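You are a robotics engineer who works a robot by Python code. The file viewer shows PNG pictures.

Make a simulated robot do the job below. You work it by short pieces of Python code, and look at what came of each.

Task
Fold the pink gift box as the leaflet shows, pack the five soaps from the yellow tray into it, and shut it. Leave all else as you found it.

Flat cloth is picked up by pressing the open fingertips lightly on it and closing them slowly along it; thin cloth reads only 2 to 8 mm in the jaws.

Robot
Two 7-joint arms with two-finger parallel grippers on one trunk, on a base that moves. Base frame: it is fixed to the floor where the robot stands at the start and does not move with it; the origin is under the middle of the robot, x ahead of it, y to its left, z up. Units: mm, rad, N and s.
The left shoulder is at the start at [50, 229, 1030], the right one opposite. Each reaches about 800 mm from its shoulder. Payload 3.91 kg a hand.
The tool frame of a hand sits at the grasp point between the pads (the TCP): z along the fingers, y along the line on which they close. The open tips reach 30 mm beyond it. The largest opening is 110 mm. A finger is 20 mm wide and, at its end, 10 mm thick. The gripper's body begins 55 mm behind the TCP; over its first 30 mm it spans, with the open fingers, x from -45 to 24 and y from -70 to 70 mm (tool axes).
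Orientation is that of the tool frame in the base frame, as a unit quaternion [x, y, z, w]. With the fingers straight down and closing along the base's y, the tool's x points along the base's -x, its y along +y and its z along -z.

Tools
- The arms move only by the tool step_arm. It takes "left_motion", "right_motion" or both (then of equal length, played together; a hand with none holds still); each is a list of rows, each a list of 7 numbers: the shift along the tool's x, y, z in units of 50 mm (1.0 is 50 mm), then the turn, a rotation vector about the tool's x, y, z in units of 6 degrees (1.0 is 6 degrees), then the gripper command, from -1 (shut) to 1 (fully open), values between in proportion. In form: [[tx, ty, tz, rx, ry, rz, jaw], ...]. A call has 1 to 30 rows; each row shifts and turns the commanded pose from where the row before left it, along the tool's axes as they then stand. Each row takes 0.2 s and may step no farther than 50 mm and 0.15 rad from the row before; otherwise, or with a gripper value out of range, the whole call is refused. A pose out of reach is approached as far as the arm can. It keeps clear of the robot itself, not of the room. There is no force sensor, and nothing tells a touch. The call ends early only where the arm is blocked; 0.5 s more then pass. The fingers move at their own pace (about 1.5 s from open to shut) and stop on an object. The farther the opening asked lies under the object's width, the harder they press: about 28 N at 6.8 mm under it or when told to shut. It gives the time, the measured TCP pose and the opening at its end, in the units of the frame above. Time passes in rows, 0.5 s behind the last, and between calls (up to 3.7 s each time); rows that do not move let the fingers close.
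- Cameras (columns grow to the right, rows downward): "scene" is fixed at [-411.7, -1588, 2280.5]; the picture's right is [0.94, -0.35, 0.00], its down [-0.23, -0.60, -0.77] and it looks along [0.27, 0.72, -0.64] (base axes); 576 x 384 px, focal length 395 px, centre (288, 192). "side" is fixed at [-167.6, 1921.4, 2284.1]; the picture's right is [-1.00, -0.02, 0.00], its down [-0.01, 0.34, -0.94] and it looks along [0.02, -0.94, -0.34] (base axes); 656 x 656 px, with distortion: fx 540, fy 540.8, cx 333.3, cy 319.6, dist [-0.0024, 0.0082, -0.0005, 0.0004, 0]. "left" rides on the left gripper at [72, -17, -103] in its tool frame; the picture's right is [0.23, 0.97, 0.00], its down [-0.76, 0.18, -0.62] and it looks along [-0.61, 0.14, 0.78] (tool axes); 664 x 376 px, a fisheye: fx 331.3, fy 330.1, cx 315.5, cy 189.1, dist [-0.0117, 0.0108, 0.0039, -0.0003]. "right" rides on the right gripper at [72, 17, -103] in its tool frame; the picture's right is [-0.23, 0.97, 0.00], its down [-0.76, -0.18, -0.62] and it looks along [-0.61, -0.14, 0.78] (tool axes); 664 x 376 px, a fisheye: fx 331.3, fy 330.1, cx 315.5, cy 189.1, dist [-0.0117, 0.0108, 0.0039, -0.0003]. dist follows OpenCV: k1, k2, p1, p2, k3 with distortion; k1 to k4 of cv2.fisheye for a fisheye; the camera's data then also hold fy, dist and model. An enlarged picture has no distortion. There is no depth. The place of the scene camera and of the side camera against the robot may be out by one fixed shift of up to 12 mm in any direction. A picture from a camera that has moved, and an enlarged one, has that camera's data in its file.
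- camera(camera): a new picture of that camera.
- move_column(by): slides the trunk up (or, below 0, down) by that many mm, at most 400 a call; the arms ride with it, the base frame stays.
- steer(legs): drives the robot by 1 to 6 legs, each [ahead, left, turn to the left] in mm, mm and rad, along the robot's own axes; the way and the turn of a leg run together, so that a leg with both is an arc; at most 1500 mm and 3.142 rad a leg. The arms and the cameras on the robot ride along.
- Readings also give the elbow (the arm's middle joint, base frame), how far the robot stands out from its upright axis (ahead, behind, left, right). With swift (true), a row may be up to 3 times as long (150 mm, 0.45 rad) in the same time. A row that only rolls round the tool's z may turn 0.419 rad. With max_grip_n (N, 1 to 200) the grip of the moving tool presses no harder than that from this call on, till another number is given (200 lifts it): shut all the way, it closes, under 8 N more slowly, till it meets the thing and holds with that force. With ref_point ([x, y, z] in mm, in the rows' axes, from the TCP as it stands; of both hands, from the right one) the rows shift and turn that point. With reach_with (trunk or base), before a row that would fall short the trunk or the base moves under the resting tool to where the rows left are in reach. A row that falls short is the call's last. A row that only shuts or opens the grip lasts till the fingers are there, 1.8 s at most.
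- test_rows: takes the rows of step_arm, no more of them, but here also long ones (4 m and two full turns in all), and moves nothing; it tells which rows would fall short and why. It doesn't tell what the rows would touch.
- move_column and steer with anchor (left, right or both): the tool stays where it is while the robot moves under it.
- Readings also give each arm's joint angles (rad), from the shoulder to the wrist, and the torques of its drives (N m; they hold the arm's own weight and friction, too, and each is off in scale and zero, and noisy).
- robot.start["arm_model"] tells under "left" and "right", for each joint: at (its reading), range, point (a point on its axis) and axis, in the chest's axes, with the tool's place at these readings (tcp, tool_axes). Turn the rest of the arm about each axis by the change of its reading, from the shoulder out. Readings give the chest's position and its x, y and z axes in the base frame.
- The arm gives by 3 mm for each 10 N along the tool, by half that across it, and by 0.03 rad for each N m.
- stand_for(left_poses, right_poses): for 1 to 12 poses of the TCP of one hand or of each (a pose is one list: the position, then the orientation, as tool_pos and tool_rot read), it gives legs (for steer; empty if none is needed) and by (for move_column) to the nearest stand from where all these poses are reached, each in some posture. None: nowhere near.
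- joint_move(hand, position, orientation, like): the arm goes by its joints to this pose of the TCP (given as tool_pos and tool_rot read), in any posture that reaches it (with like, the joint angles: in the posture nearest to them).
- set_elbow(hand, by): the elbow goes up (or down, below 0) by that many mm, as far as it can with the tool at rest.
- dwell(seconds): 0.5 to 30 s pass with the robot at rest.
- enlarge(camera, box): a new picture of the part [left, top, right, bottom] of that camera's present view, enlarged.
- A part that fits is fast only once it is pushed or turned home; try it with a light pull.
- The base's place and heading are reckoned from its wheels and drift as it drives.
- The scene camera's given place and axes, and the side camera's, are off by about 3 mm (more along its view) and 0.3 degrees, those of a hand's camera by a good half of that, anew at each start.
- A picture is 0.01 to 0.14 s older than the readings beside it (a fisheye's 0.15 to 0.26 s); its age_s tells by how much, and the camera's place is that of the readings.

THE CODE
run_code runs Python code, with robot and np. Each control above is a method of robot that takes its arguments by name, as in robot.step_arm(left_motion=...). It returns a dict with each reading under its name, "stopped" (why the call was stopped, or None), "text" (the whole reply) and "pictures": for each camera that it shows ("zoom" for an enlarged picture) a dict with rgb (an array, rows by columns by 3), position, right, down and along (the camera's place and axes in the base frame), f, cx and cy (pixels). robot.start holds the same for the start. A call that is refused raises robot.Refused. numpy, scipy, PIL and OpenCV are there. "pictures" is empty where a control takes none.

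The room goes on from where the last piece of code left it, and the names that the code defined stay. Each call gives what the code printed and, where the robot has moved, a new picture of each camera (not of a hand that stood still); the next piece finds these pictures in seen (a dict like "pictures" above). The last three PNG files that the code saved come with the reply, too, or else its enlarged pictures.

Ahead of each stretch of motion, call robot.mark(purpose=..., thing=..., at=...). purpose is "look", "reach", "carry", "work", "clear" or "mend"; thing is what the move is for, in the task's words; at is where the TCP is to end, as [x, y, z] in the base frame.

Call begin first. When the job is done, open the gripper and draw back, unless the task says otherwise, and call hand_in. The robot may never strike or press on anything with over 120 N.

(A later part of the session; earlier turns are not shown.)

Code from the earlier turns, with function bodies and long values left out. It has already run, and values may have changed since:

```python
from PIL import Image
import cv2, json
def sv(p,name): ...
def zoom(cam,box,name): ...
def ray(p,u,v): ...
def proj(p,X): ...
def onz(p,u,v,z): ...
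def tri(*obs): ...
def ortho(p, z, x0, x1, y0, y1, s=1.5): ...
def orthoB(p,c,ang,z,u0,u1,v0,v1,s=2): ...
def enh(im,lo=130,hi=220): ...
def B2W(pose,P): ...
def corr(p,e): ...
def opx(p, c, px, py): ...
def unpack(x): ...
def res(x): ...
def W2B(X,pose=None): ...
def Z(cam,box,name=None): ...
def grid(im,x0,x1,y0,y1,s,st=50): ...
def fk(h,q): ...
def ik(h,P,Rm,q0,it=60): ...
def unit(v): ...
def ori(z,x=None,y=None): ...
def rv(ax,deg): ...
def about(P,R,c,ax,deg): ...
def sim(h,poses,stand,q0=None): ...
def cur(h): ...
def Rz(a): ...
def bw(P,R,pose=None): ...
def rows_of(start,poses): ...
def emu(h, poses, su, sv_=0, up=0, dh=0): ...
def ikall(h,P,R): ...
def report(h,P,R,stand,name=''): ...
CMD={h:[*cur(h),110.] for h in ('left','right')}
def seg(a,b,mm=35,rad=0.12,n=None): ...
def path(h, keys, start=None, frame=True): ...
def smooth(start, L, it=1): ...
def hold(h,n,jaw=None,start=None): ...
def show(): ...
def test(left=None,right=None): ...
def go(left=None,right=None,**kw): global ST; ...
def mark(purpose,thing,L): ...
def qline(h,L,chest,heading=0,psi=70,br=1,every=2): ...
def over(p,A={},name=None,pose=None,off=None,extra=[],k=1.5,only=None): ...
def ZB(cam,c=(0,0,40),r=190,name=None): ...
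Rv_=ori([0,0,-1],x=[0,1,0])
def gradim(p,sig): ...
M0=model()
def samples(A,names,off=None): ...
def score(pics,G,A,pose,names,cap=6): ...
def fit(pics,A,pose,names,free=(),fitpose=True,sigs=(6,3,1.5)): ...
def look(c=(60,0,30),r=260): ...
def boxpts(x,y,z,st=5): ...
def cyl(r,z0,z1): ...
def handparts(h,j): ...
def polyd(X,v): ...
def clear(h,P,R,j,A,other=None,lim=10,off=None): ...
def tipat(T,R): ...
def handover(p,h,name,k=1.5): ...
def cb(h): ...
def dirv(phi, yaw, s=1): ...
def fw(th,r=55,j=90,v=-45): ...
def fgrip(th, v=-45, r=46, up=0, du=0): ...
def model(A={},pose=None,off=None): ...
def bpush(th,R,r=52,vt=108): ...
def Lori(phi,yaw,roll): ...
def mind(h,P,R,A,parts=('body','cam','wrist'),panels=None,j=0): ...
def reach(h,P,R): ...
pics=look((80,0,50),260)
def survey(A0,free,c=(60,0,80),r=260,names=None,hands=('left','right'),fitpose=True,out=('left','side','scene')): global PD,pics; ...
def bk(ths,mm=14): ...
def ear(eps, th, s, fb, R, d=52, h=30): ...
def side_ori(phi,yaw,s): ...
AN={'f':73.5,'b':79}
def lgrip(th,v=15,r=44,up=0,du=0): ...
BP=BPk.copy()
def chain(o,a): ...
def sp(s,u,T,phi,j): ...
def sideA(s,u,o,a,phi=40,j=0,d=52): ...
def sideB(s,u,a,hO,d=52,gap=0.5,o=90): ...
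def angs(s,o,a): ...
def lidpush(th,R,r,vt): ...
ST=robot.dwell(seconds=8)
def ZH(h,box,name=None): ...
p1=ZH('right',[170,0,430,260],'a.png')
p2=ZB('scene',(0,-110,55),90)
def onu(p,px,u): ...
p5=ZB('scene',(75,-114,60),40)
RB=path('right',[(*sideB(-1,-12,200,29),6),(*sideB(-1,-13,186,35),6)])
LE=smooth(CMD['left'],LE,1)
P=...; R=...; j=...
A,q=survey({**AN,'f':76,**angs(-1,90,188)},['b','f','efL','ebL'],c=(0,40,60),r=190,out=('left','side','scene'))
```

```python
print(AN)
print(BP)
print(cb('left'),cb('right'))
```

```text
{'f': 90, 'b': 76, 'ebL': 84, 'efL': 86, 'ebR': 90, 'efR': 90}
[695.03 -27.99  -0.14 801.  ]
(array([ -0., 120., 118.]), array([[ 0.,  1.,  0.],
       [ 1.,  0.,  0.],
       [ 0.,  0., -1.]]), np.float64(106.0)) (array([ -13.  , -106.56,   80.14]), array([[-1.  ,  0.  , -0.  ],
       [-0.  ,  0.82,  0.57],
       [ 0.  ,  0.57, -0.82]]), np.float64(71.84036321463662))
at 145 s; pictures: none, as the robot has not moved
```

```python
print(A if 'A' in globals() else None)
ZB('side',(0,0,60),230,'a.png'); ZB('scene',(0,0,60),200,'b.png')
pl=robot.camera(camera='left')['pictures']['left']; pr=robot.camera(camera='right')['pictures']['right']
from PIL import Image
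Image.fromarray(np.vstack([pl['rgb'],pr['rgb']])).resize((996,1128),Image.LANCZOS).save('c.png')
```

```text
{'f': np.float64(76.0346049976579), 'b': np.float64(77.1900001450117), 'ebL': np.float64(78.90687825750848), 'efL': np.float64(81.34034882907729), 'ebR': 90, 'efR': 90, 'oR': 90, 'mR': 49.0, 'iR': 49.0}
at 145 s; pictures: a.png, b.png, c.png
```

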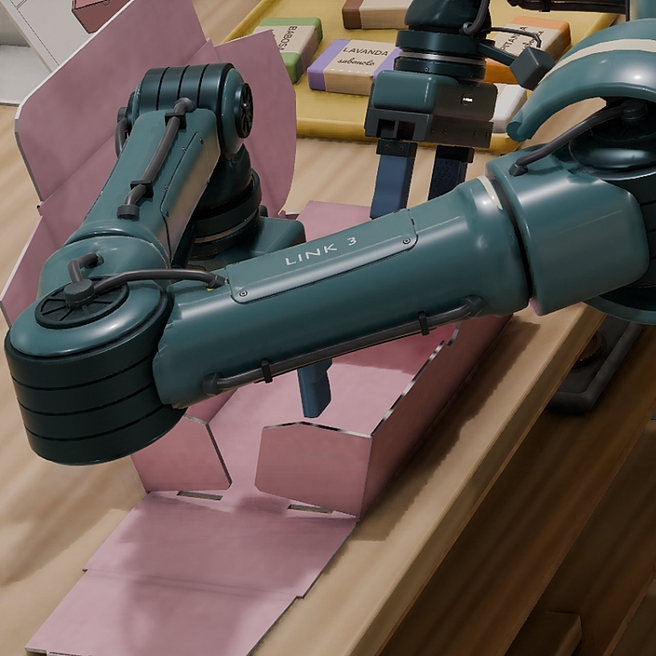

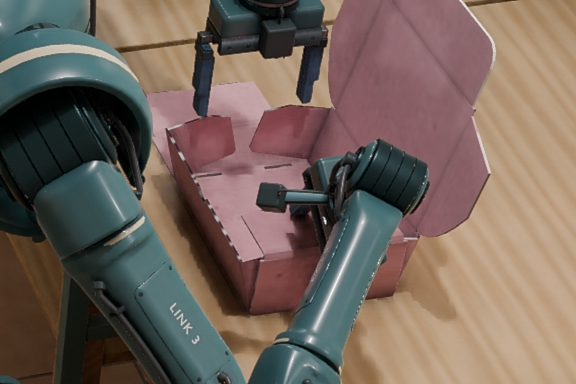

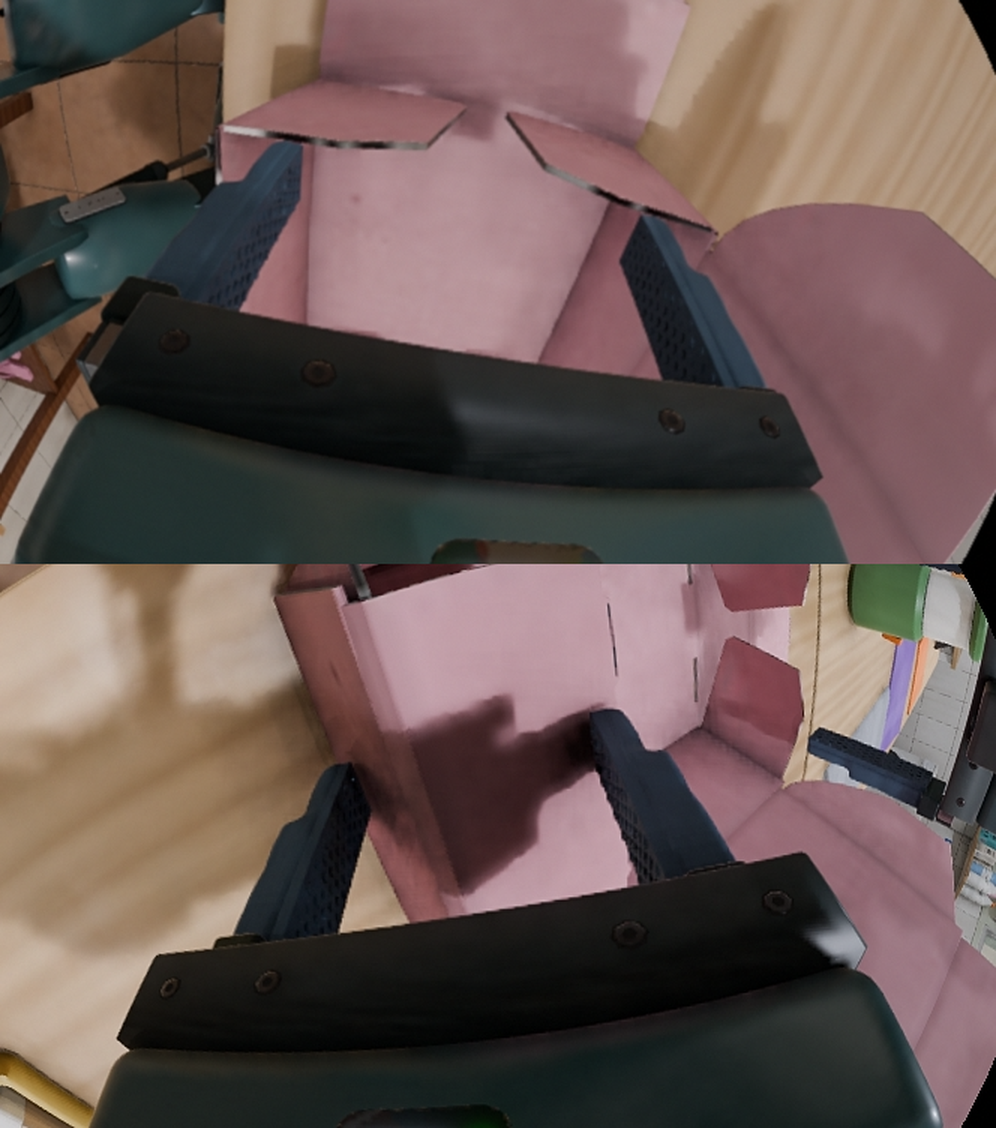

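```python
L=path('left',[([0,122,111],Rv_,106)])
for t in np.linspace(0,1,8)[1:]:
    j=106-(106-56)*min(1,t*1.1); w=81-(81-71.3)*t
    L+=path('left',[([0,122-1*t,w+30],Rv_,j)],start=L[-1])
mark('work','pink gift box: left ears, to hold the front and back walls upright',L)
go(left=L)
A,q=survey(dict(A,f=88,b=88),['f','b','ebL','efL'],out=('left','side','scene'))
```

```text
left B [  0.7 120.5 104.4] err [ 0.7 -0.5  3.1] [ 0.2  0.1 -0. ] jaw 55.7 q [ 1.46  0.71 -1.63  1.98  1.45 -1.49 -0.3 ] elb [-106.  399.  320.]
right B [ -13.6 -106.7   80.3] err [-0.6 -0.1  0.2] [-0.  -0.4 -0.3] jaw 71.7 q [ 0.5   0.61 -0.63  2.02 -1.91  1.5  -2.23] elb [-208. -415.  126.]
t 147.0 base [294.1, 7.5, -0.138] chest [294.0, 10.2, 1149.6]
{'f': 77.1, 'b': 97.2, 'ebL': 79.6, 'efL': 81.5, 'ebR': 90.0, 'efR': 90.0, 'oR': 90.0, 'mR': 49.0, 'iR': 49.0} pose in box frame [ 5.6 -0.8  0. ] 0.46
at 147 s; pictures: scene, left, side, a.png, b.png, c.png
```

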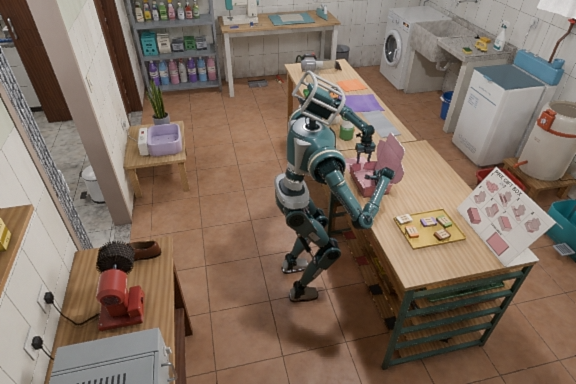

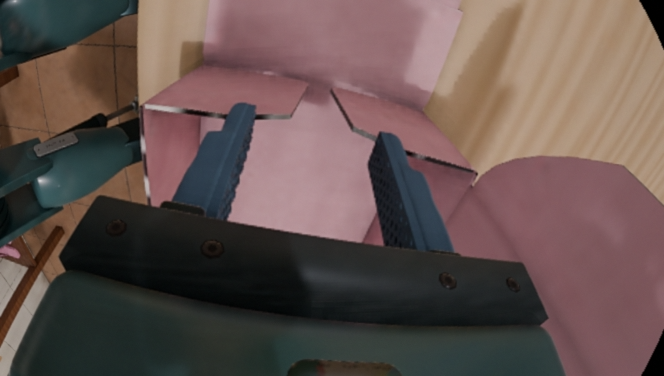

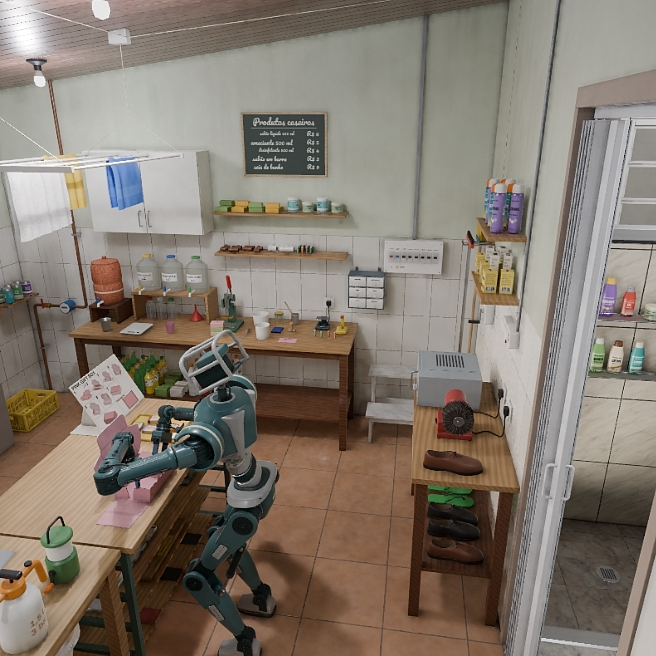

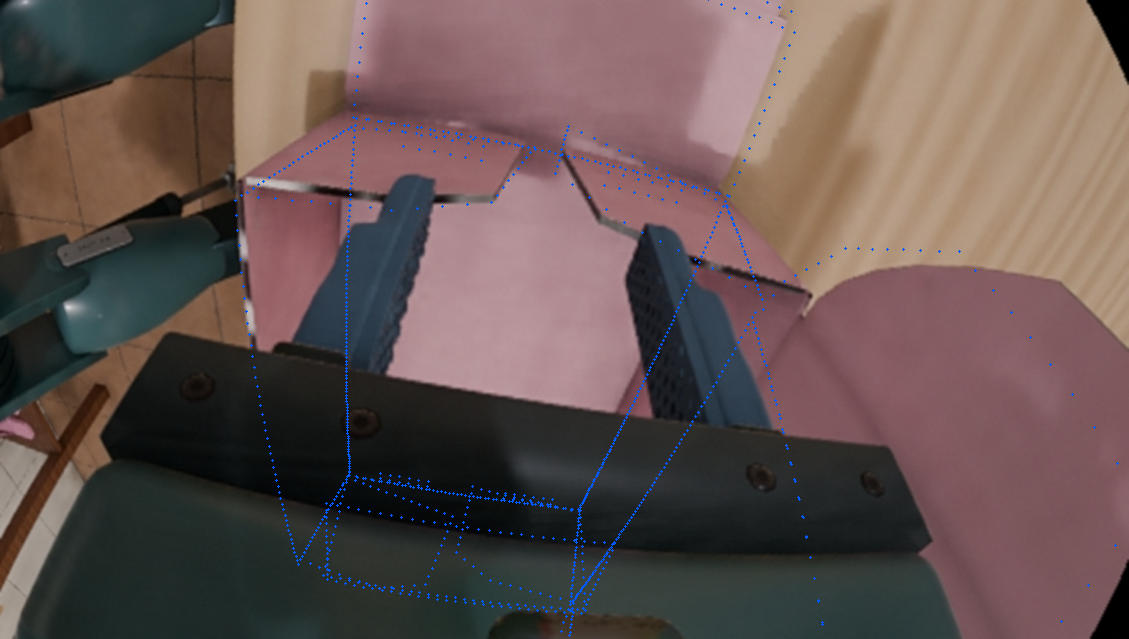

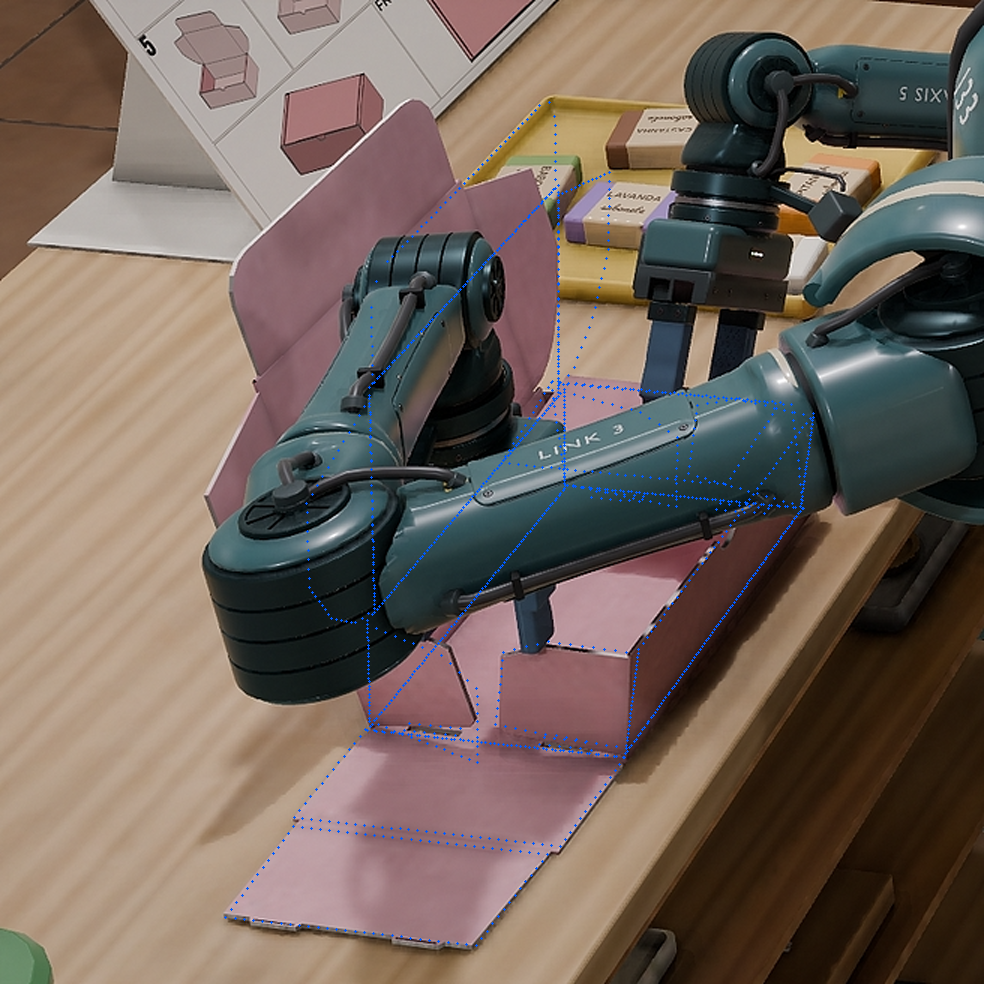

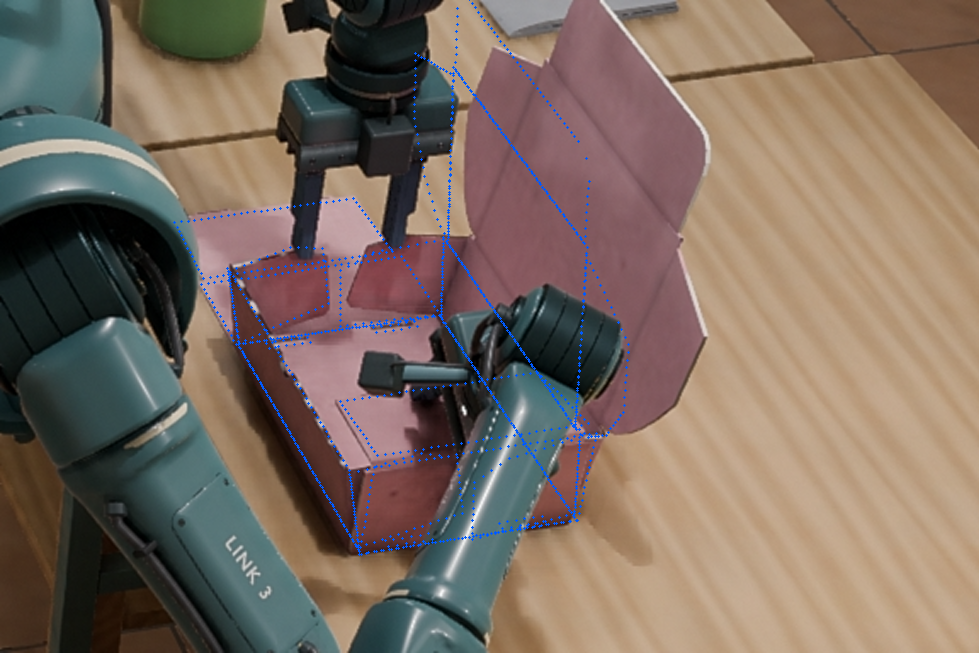

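```python
for f0,b0 in ((80,80),(85,82)):
    A1,q1=fit(pics+[PD['left'],PD['right']],dict(A,f=f0,b=b0),BP,list(M0),free=['f','b','ebL','efL'],sigs=(3,1.5))
over(PD['left'],A1,'a.png',pose=q1,k=1.7); over(PD['right'],A1,'b.png',pose=q1,k=1.7); over(PD['scene'],A1,'c.png',pose=q1,k=1.7)
```

```text
{'f': 80.2, 'b': 79.5, 'ebL': 84.0, 'efL': 84.2, 'ebR': 90.0, 'efR': 90.0, 'oR': 90.0, 'mR': 49.0, 'iR': 49.0} pose in box frame [0.7 3.5 0. ] -0.62
{'f': 80.2, 'b': 79.4, 'ebL': 84.0, 'efL': 84.2, 'ebR': 90.0, 'efR': 90.0, 'oR': 90.0, 'mR': 49.0, 'iR': 49.0} pose in box frame [0.6 3.5 0. ] -0.65
at 147 s; pictures: a.png, b.png, c.png
```

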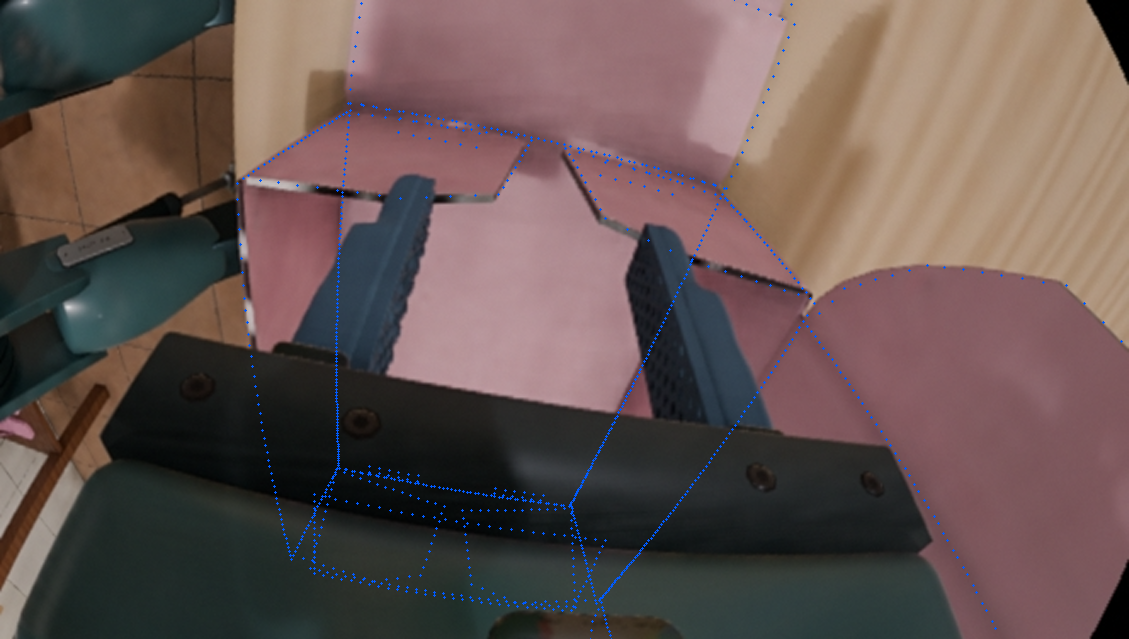

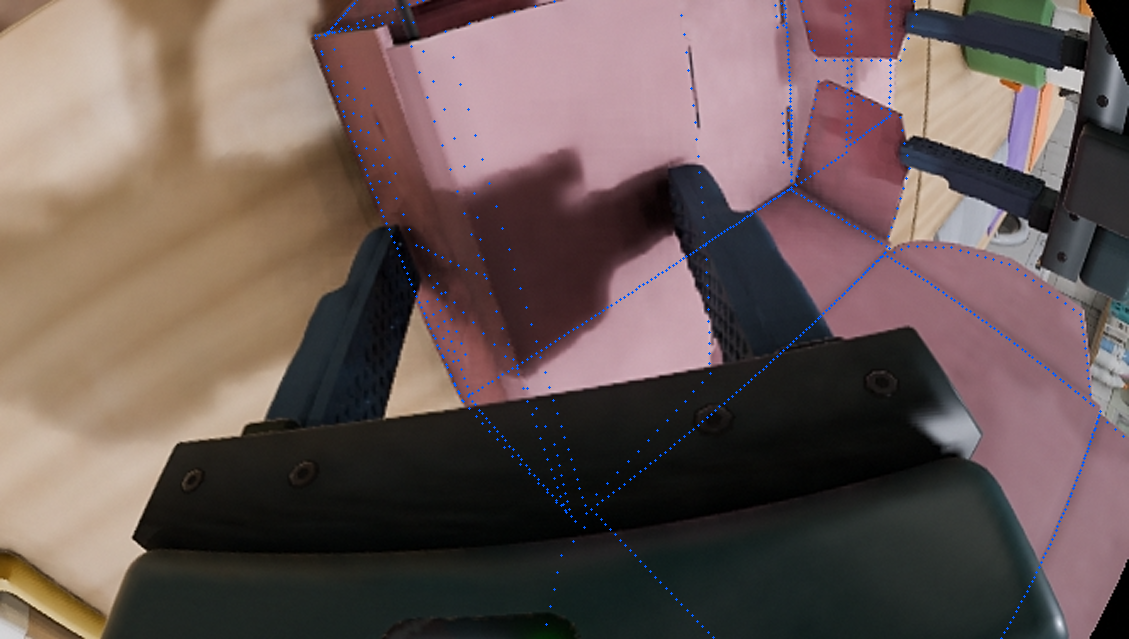

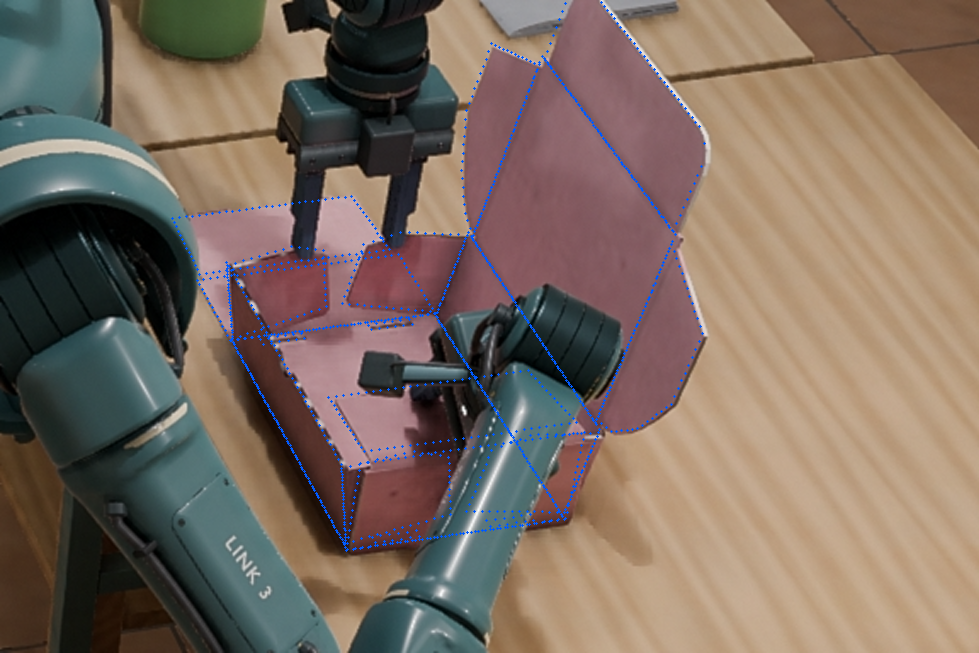

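```python
A=A1
js=[56,52,48,44,40,36]; ws=[70.3,69.1,67.9,66.8,65.8,65.3]
L=[]
for j,w in zip(js,ws): L+=[(*bw([0,121,w+30],Rv_),j)]
mark('work','pink gift box: left ears, to hold the front and back walls upright',L)
go(left=L)
pics=look((60,0,80),260); PD={'scene':pics[0],'side':pics[1]}
for h in ('left','right'): PD[h]=robot.camera(camera=h)['pictures'][h]
for f0,b0 in ((83,83),(88,88)):
    A1,q1=fit(pics+[PD['left'],PD['right']],dict(A,f=f0,b=b0),q1,list(M0),free=['f','b','ebL','efL'],sigs=(3,1.5))
over(PD['left'],A1,'a.png',pose=q1,k=1.7); over(PD['right'],A1,'b.png',pose=q1,k=1.7); over(PD['scene'],A1,'c.png',pose=q1,k=1.7)
```

```text
left B [  0.3 119.8  98.5] err [ 0.3 -1.2  3.2] [ 0.3 -0.1 -0.1] jaw 35.5 q [ 1.45  0.71 -1.64  1.98  1.43 -1.48 -0.3 ] elb [-105.  398.  320.]
right B [ -13.7 -106.6   80.2] err [-0.7 -0.1  0.1] [-0.1 -0.4 -0.1] jaw 72.0 q [ 0.5   0.61 -0.63  2.02 -1.91  1.51 -2.22] elb [-208. -415.  126.]
t 148.4 base [294.1, 7.5, -0.138] chest [294.1, 10.3, 1149.4]
{'f': 87.8, 'b': 86.1, 'ebL': 83.3, 'efL': 84.5, 'ebR': 90.0, 'efR': 90.0, 'oR': 90.0, 'mR': 49.0, 'iR': 49.0} pose in box frame [1.1 2.9 0. ] -0.49
{'f': 86.9, 'b': 86.5, 'ebL': 85.2, 'efL': 84.4, 'ebR': 90.0, 'efR': 90.0, 'oR': 90.0, 'mR': 49.0, 'iR': 49.0} pose in box frame [2.4 2.9 0. ] -0.32
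at 148 s; pictures: scene, left, side, a.png, b.png, c.png
```

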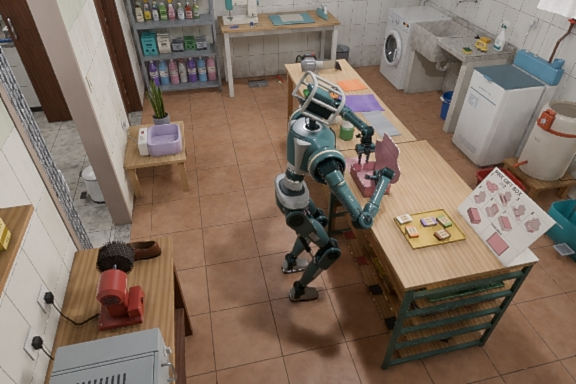

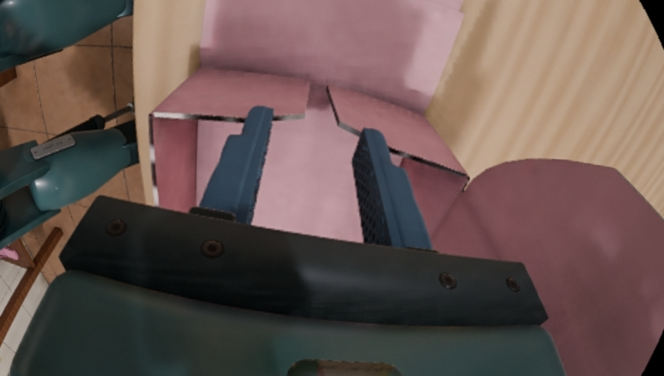

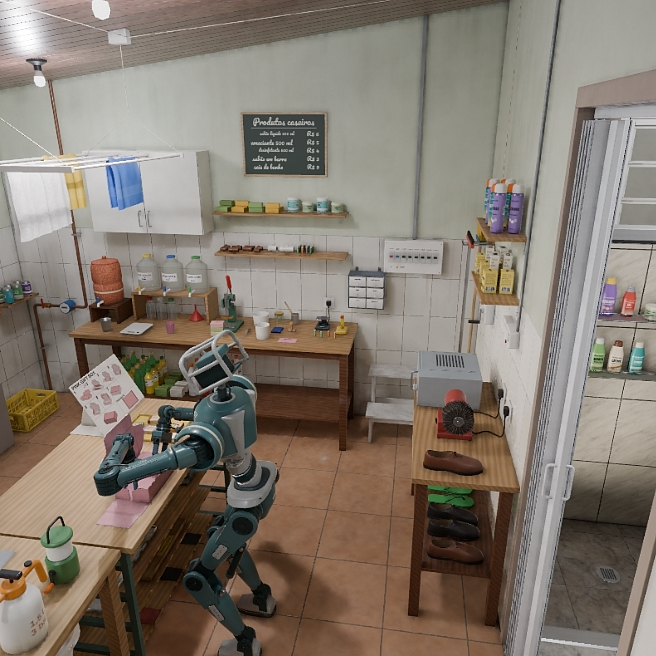

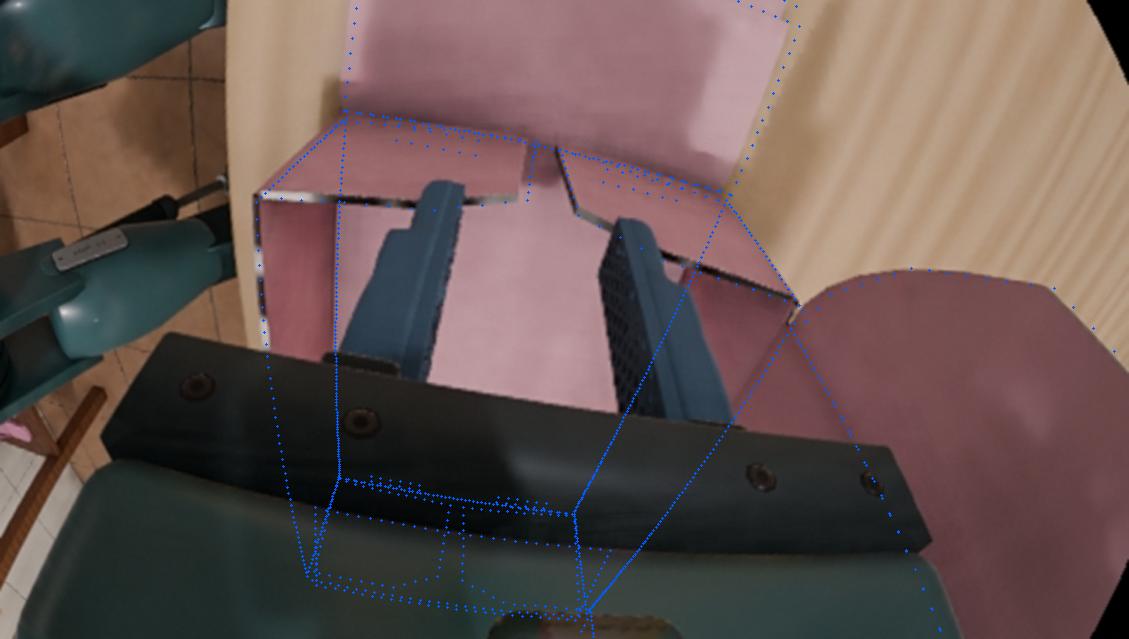

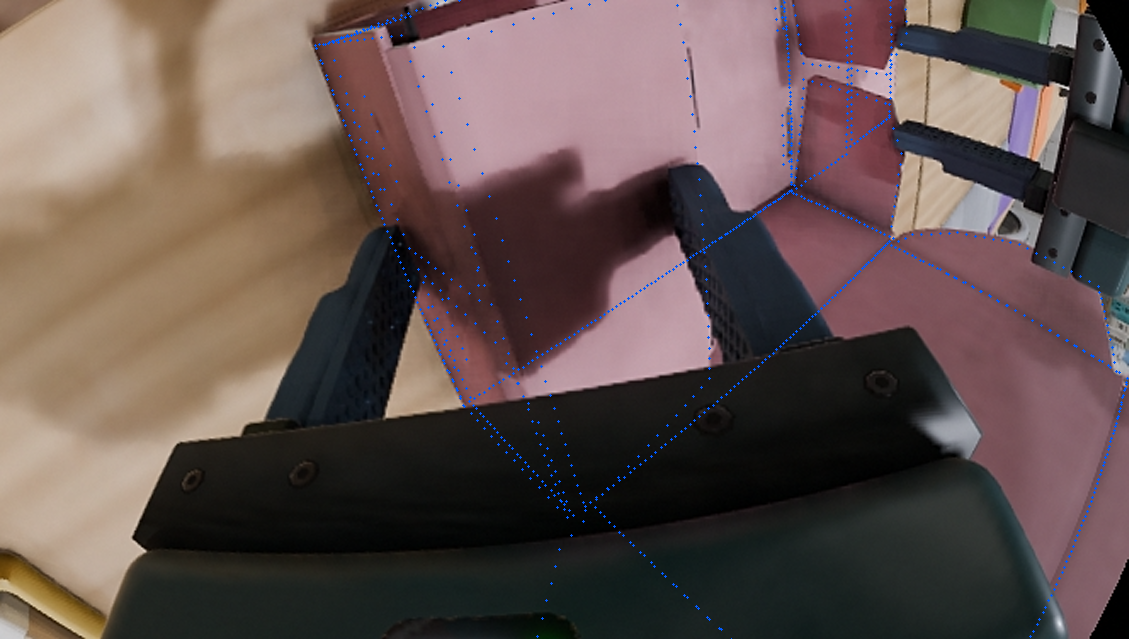

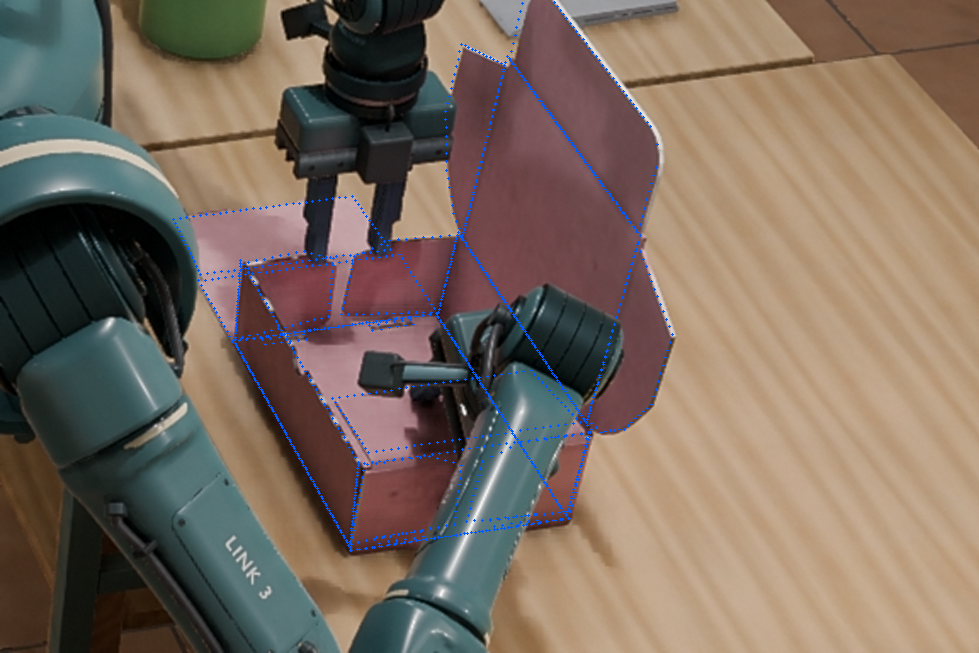

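```python
A=A1; q=q1
p=ZH('right',[150,0,370,150],'a.png')
over(p,A,'b.png',pose=q,k=1.5)
ZB('scene',(0,-110,50),80,'c.png')
print({k:(v.min(0).round(1),v.max(0).round(1)) for k,v in model(A).items()})
```

```text
{'base': (array([ -76.5, -117. ,    1.4]), array([ 76.5, 117. ,   1.4])), 'f': (array([ -80.4, -114. ,    1.4]), array([-76.5, 114. ,  74.8])), 'b': (array([  76.5, -114. ,    1.4]), array([ 80.9, 114. ,  74.2])), 'lid': (array([  80.9, -106.5,   74.2]), array([ 90. , 106.5, 223.5])), 't': (array([  90. , -103. ,  223.5]), array([ 94.1, 103. , 290.3])), 'efL': (array([-80.3, 114. ,   4.9]), array([ -4.6, 121.1,  71.8])), 'ebL': (array([  4.6, 114. ,   4.9]), array([ 80.8, 120.1,  71.7])), 'oL': (array([-77.5, 117. ,   1.4]), array([ 77.5, 191. ,   1.4])), 'iL': (array([-73.5, 198. ,   1.4]), array([ 73.5, 269. ,   1.4])), 'dL': (array([ 81.1, 106.5,  76.7]), array([ 89.6, 171. , 216.5])), 's-56L': (array([-56. , 108. ,   1.4]), array([-25. , 114. ,   1.4])), 's25L': (array([ 25. , 108. ,   1.4]), array([ 56. , 114. ,   1.4])), 'efR': (array([ -80.3, -114. ,    4.9]), array([  -4.3, -114. ,   71.8])), 'ebR': (array([   4.3, -114. ,    4.9]), array([  80.8, -114. ,   71.7])), 'oR': (array([ -77.5, -117. ,    1.4]), array([  77.5, -117. ,   75.4])), 'iR': (array([ -73.5, -111.7,   70.1]), array([ 73.5, -41.4,  80. ])), 'dR': (array([  81.1, -171. ,   76.7]), array([  89.6, -106.5,  216.5])), 's-56R': (array([ -56. , -114. ,    1.4]), array([ -25. , -108. ,    1.4])), 's25R': (array([  25. , -114. ,    1.4]), array([  56. , -108. ,    1.4]))}
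at 148 s; pictures: a.png, b.png, c.png
```

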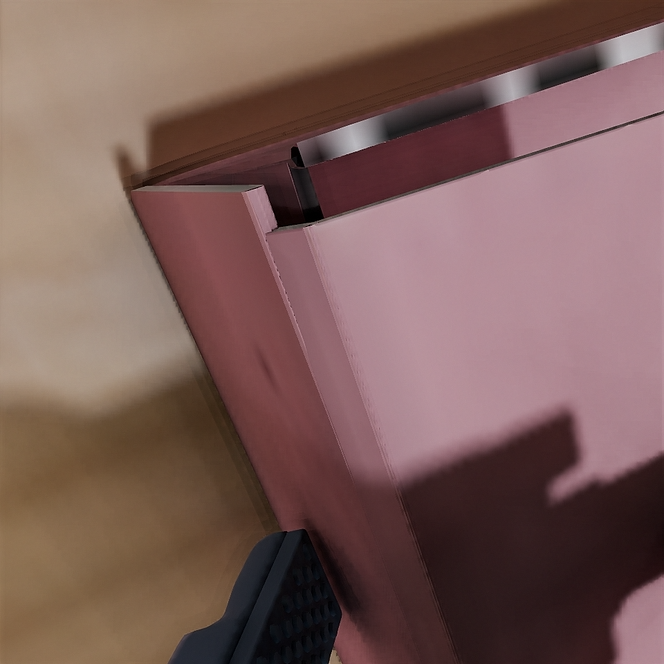

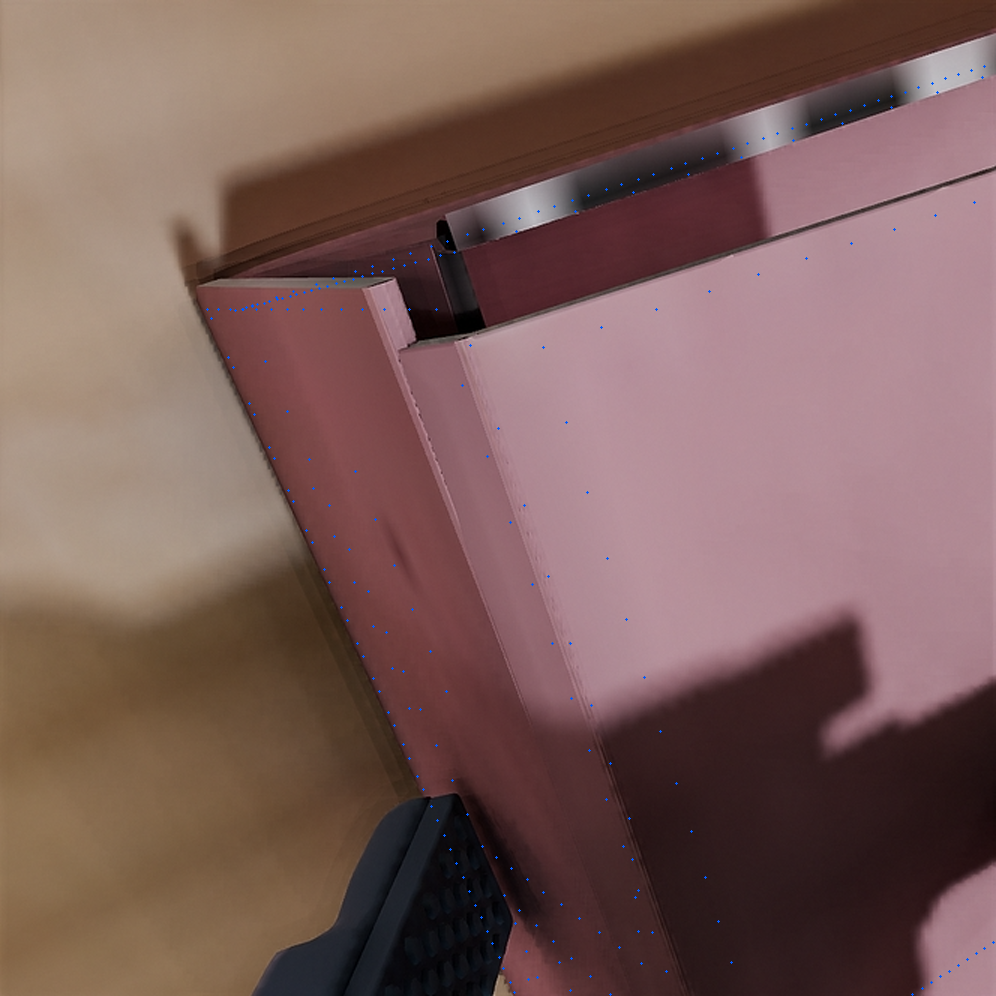

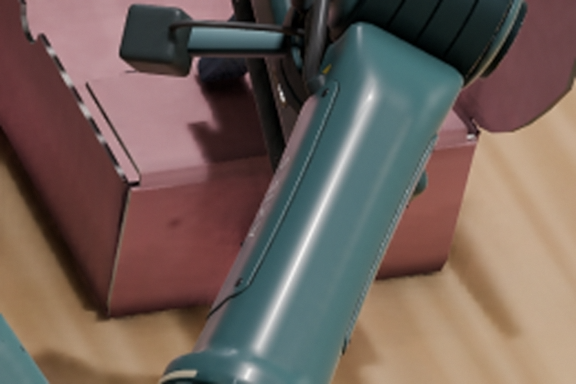

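```python
ks=[sideB(-1,-12,200,29),sideB(-1,-10,215,24)]
AA=dict(A,f=87,b=87)
for k,a in zip(ks,(200,215)): print(k[0].round(1),round(k[2],1),clear('right',*k,dict(AA,**angs(-1,90,a)),other=cb('left')))
L=path('right',[(*k,6,0.06) for k in ks]); print(len(L),[round(p[2],1) for p in L])
mark('work','pink gift box: right inner wall, rolled over the ears',L)
go(right=L)
p=ZH('right',[150,0,450,200],'a.png'); ZB('scene',(0,-60,50),130,'b.png')
```

```text
[ -12.  -105.8   71.7] 66.3 f+/iR 0, f-/efR 4, f-/ebR 7, f-/oR 1
[ -10.  -106.6   63.8] 57.7 f+/iR 0, f-/efR 4, f-/ebR 6, f-/oR 1
4 [np.float64(69.1), np.float64(66.3), np.float64(62.0), np.float64(57.7)]
left B [  0.3 119.7  98.4] err [ 0.3 -1.3  3.1] [ 0.3 -0.1 -0.1] jaw 35.3 q [ 1.45  0.71 -1.64  1.98  1.43 -1.48 -0.3 ] elb [-105.  398.  320.]
right B [  -9.5 -105.4   64.9] err [0.5 1.2 1.1] [0.2 0.  0. ] jaw 57.7 q [ 0.56  0.56 -0.71  1.99 -2.01  1.59 -2.18] elb [-196. -398.  130.]
t 149.8 base [294.1, 7.5, -0.138] chest [294.0, 10.3, 1149.2]
at 150 s; pictures: scene, right, side, a.png, b.png
```

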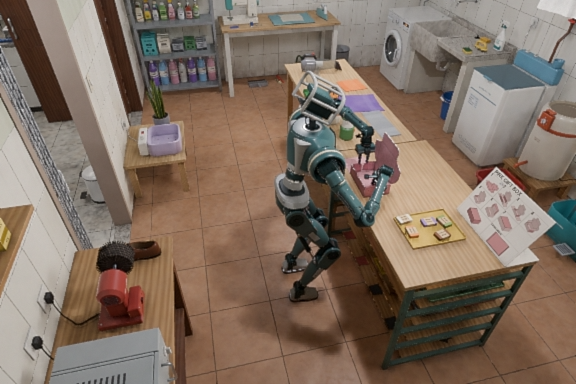

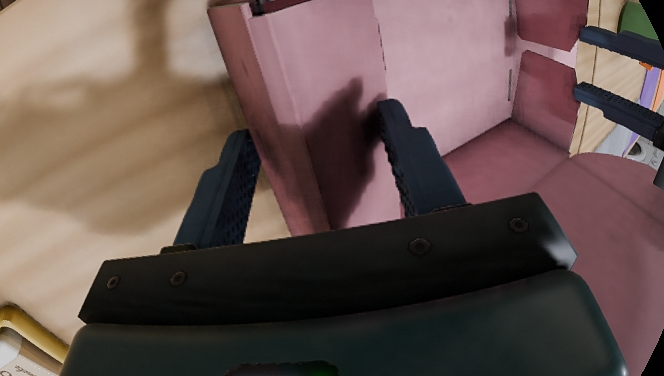

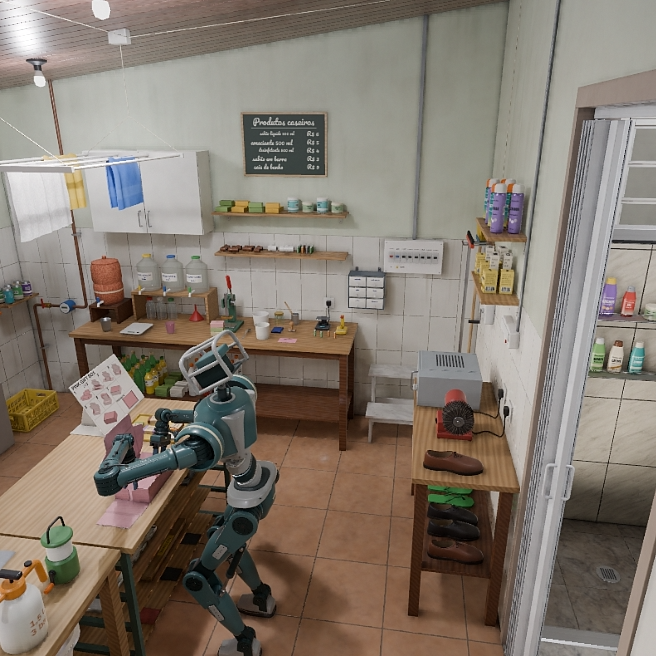

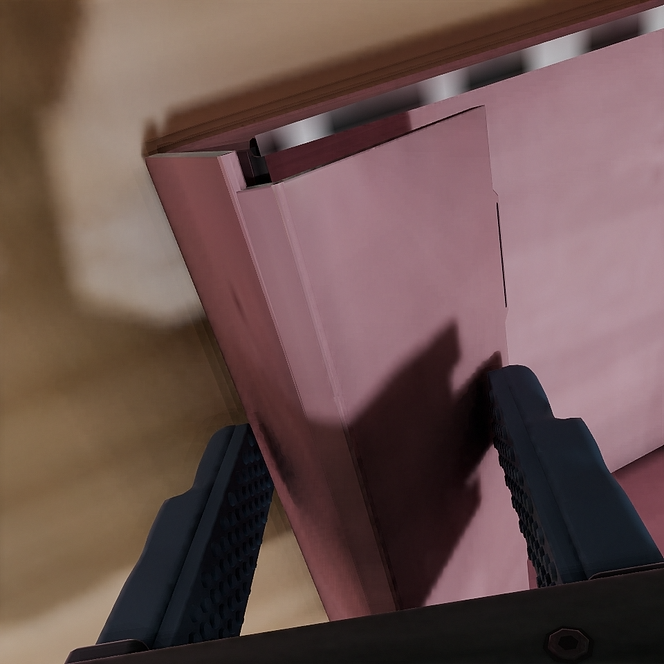

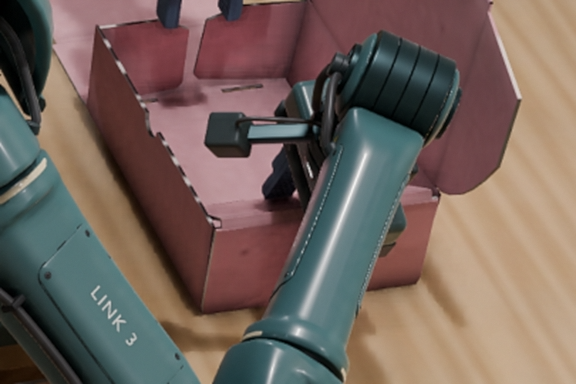

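```python
ks=[sideB(-1,-10,228,22.5),sideB(-1,-10,240,22),sideB(-1,-10,254,22.5)]
for k,a in zip(ks,(228,240,254)): print(k[0].round(1),round(k[2],1),k[1][:,2].round(2),clear('right',*k,dict(AA,**angs(-1,90,a)),other=cb('left')))
L=path('right',[(*k,6,0.06) for k in ks]); print(len(L),[round(float(p[2]),1) for p in L])
if test(right=L):
    go(right=L)
p=ZH('right',[150,0,450,200],'a.png'); ZB('scene',(0,-60,50),130,'b.png')
```

```text
[ -10.  -107.9   59.2] 47.7 [ 0.    0.37 -0.93] f+/iR 0, f-/efR 4, f-/ebR 6, f-/oR 1
[ -10.  -109.7   56.1] 37.5 [ 0.    0.29 -0.96] f+/iR 0, f-/efR 4, f-/ebR 6, f-/oR 1
[ -10.  -111.8   54.2] 24.9 [ 0.    0.17 -0.99] f+/iR 0, f-/efR 4, f-/ebR 6, f-/oR 1
7 [52.7, 47.7, 42.6, 37.5, 33.3, 29.1, 24.9]
test right 7 / 1 every row is in reach
left B [  0.4 119.8  98.3] err [ 0.4 -1.2  3. ] [ 0.2 -0.2 -0.1] jaw 35.6 q [ 1.45  0.71 -1.64  1.98  1.43 -1.48 -0.3 ] elb [-105.  398.  320.]
right B [  -9.3 -111.1   53.4] err [ 0.7  0.6 -0.8] [ 0.1 -0.2 -0.1] jaw 25.3 q [ 0.7   0.52 -0.9   1.96 -2.15  1.78 -2.05] elb [-160. -383.  145.]
t 151.8 base [294.1, 7.5, -0.138] chest [294.1, 10.4, 1149.9]
at 152 s; pictures: scene, right, side, a.png, b.png
```

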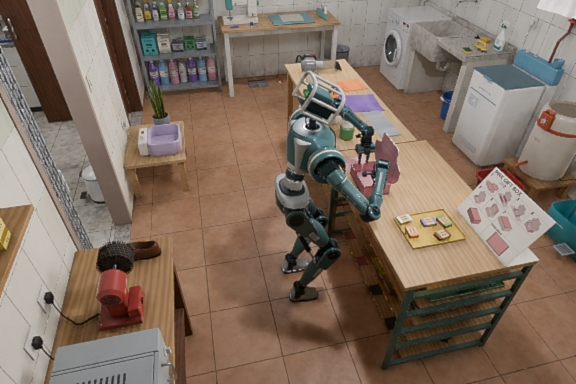

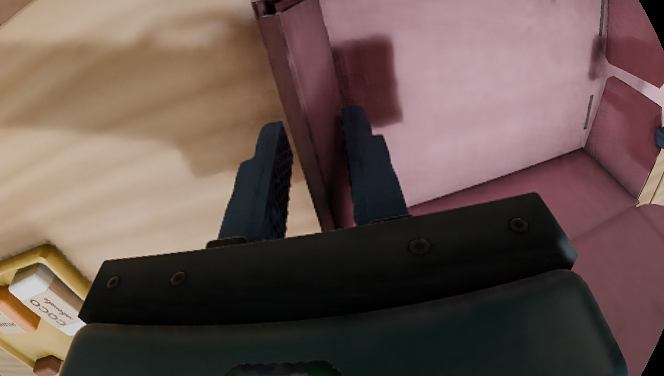

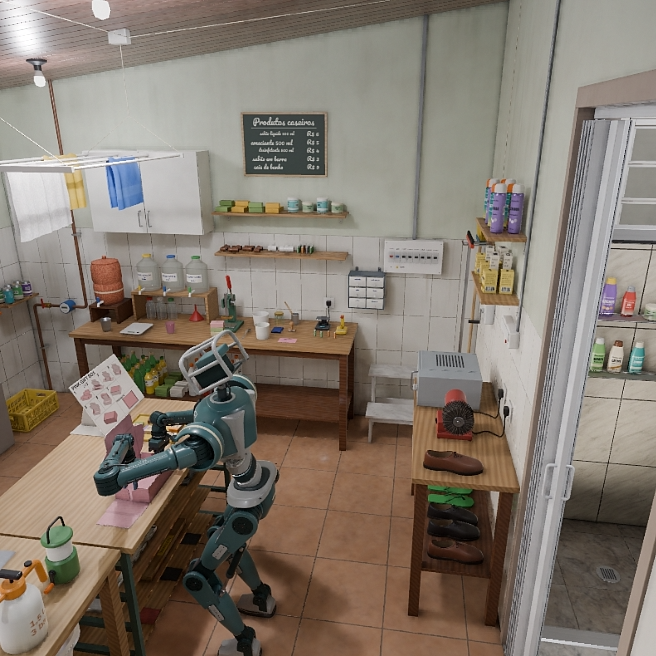

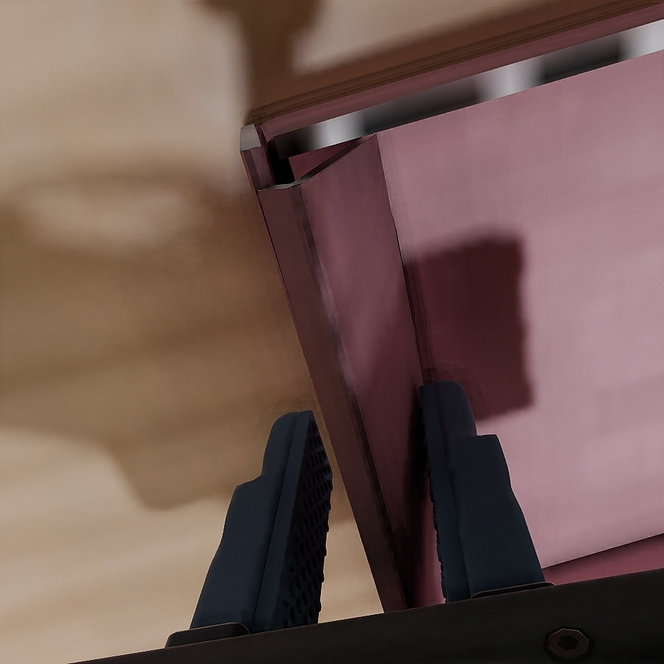

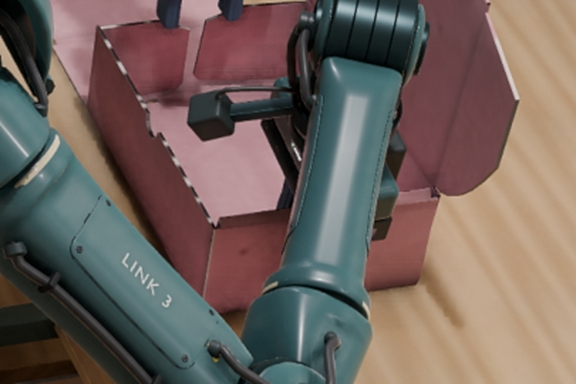

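```python
Rs=side_ori(90,0,-1)
L=path('right',[(*sideB(-1,-10,262,23),6,0.06)])
L+=path('right',[([-10,-113.5,53],Rs,11,6,0.06)],start=L[-1])
L+=hold('right',3,0,start=L[-1])
print([round(float(p[2]),1) for p in L])
if test(right=L): go(right=L)
print(ST['text'])
p=ZH('right',[180,0,400,150],'a.png'); ZB('scene',(0,-60,50),130,'b.png')
```

```text
[21.2, 17.6, 14.3, 11.0, 0.0, 0.0, 0.0]
test right 7 / 1 every row is in reach
left B [  0.4 119.7  98.3] err [ 0.4 -1.3  3. ] [ 0.3 -0.1 -0.1] jaw 35.6 q [ 1.45  0.71 -1.64  1.98  1.43 -1.48 -0.3 ] elb [-105.  398.  320.]
right B [  -8.1 -113.5   52.7] err [ 1.9 -0.  -0.3] [-0.1 -0.  -0. ] jaw 8.5 q [ 0.86  0.5  -1.1   1.92 -2.13  1.84 -1.95] elb [-134. -381.  173.]
t 153.9 base [294.1, 7.5, -0.138] chest [294.1, 10.1, 1149.7]
clock: 153.9
left_tool_pos: [711.9, 90.5, 899.3]
left_tool_rot: [0.755, 0.656, 0.003, -0.001]
left_gripper_width: 35.6
left_joint angles: [1.454, 0.714, -1.637, 1.977, 1.429, -1.478, -0.3]
left_joint torques: [10.22, -0.29, 5.32, -0.08, 0.03, 0.25, 0.05]
left_elbow: [645.8, 380.8, 1120.9]
right_tool_pos: [671.4, -139.3, 853.7]
right_tool_rot: [0.069, 0.998, -0.001, 0.0]
right_gripper_width: 8.5
right_joint angles: [0.862, 0.497, -1.096, 1.918, -2.131, 1.838, -1.946]
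right_joint torques: [12.77, -1.69, 5.99, 2.92, 0.13, -0.55, 0.1]
right_elbow: [510.1, -386.9, 973.8]
right joints allow a turn about the tool's z of: [5.061, -1.222]
trunk travel left (down, up): [-370.0, 133.0]
robot x, y, heading: [294.1, 7.5, -0.138]
stands out: [458.0, 295.0, 476.0, 429.0]
chest position: [294.1, 10.1, 1149.7]
chest axes: [[0.9906, -0.1367, 0.0003], [0.1367, 0.9906, 0.0002], [-0.0003, -0.0002, 1.0]]
at 154 s; pictures: scene, right, side, a.png, b.png
```

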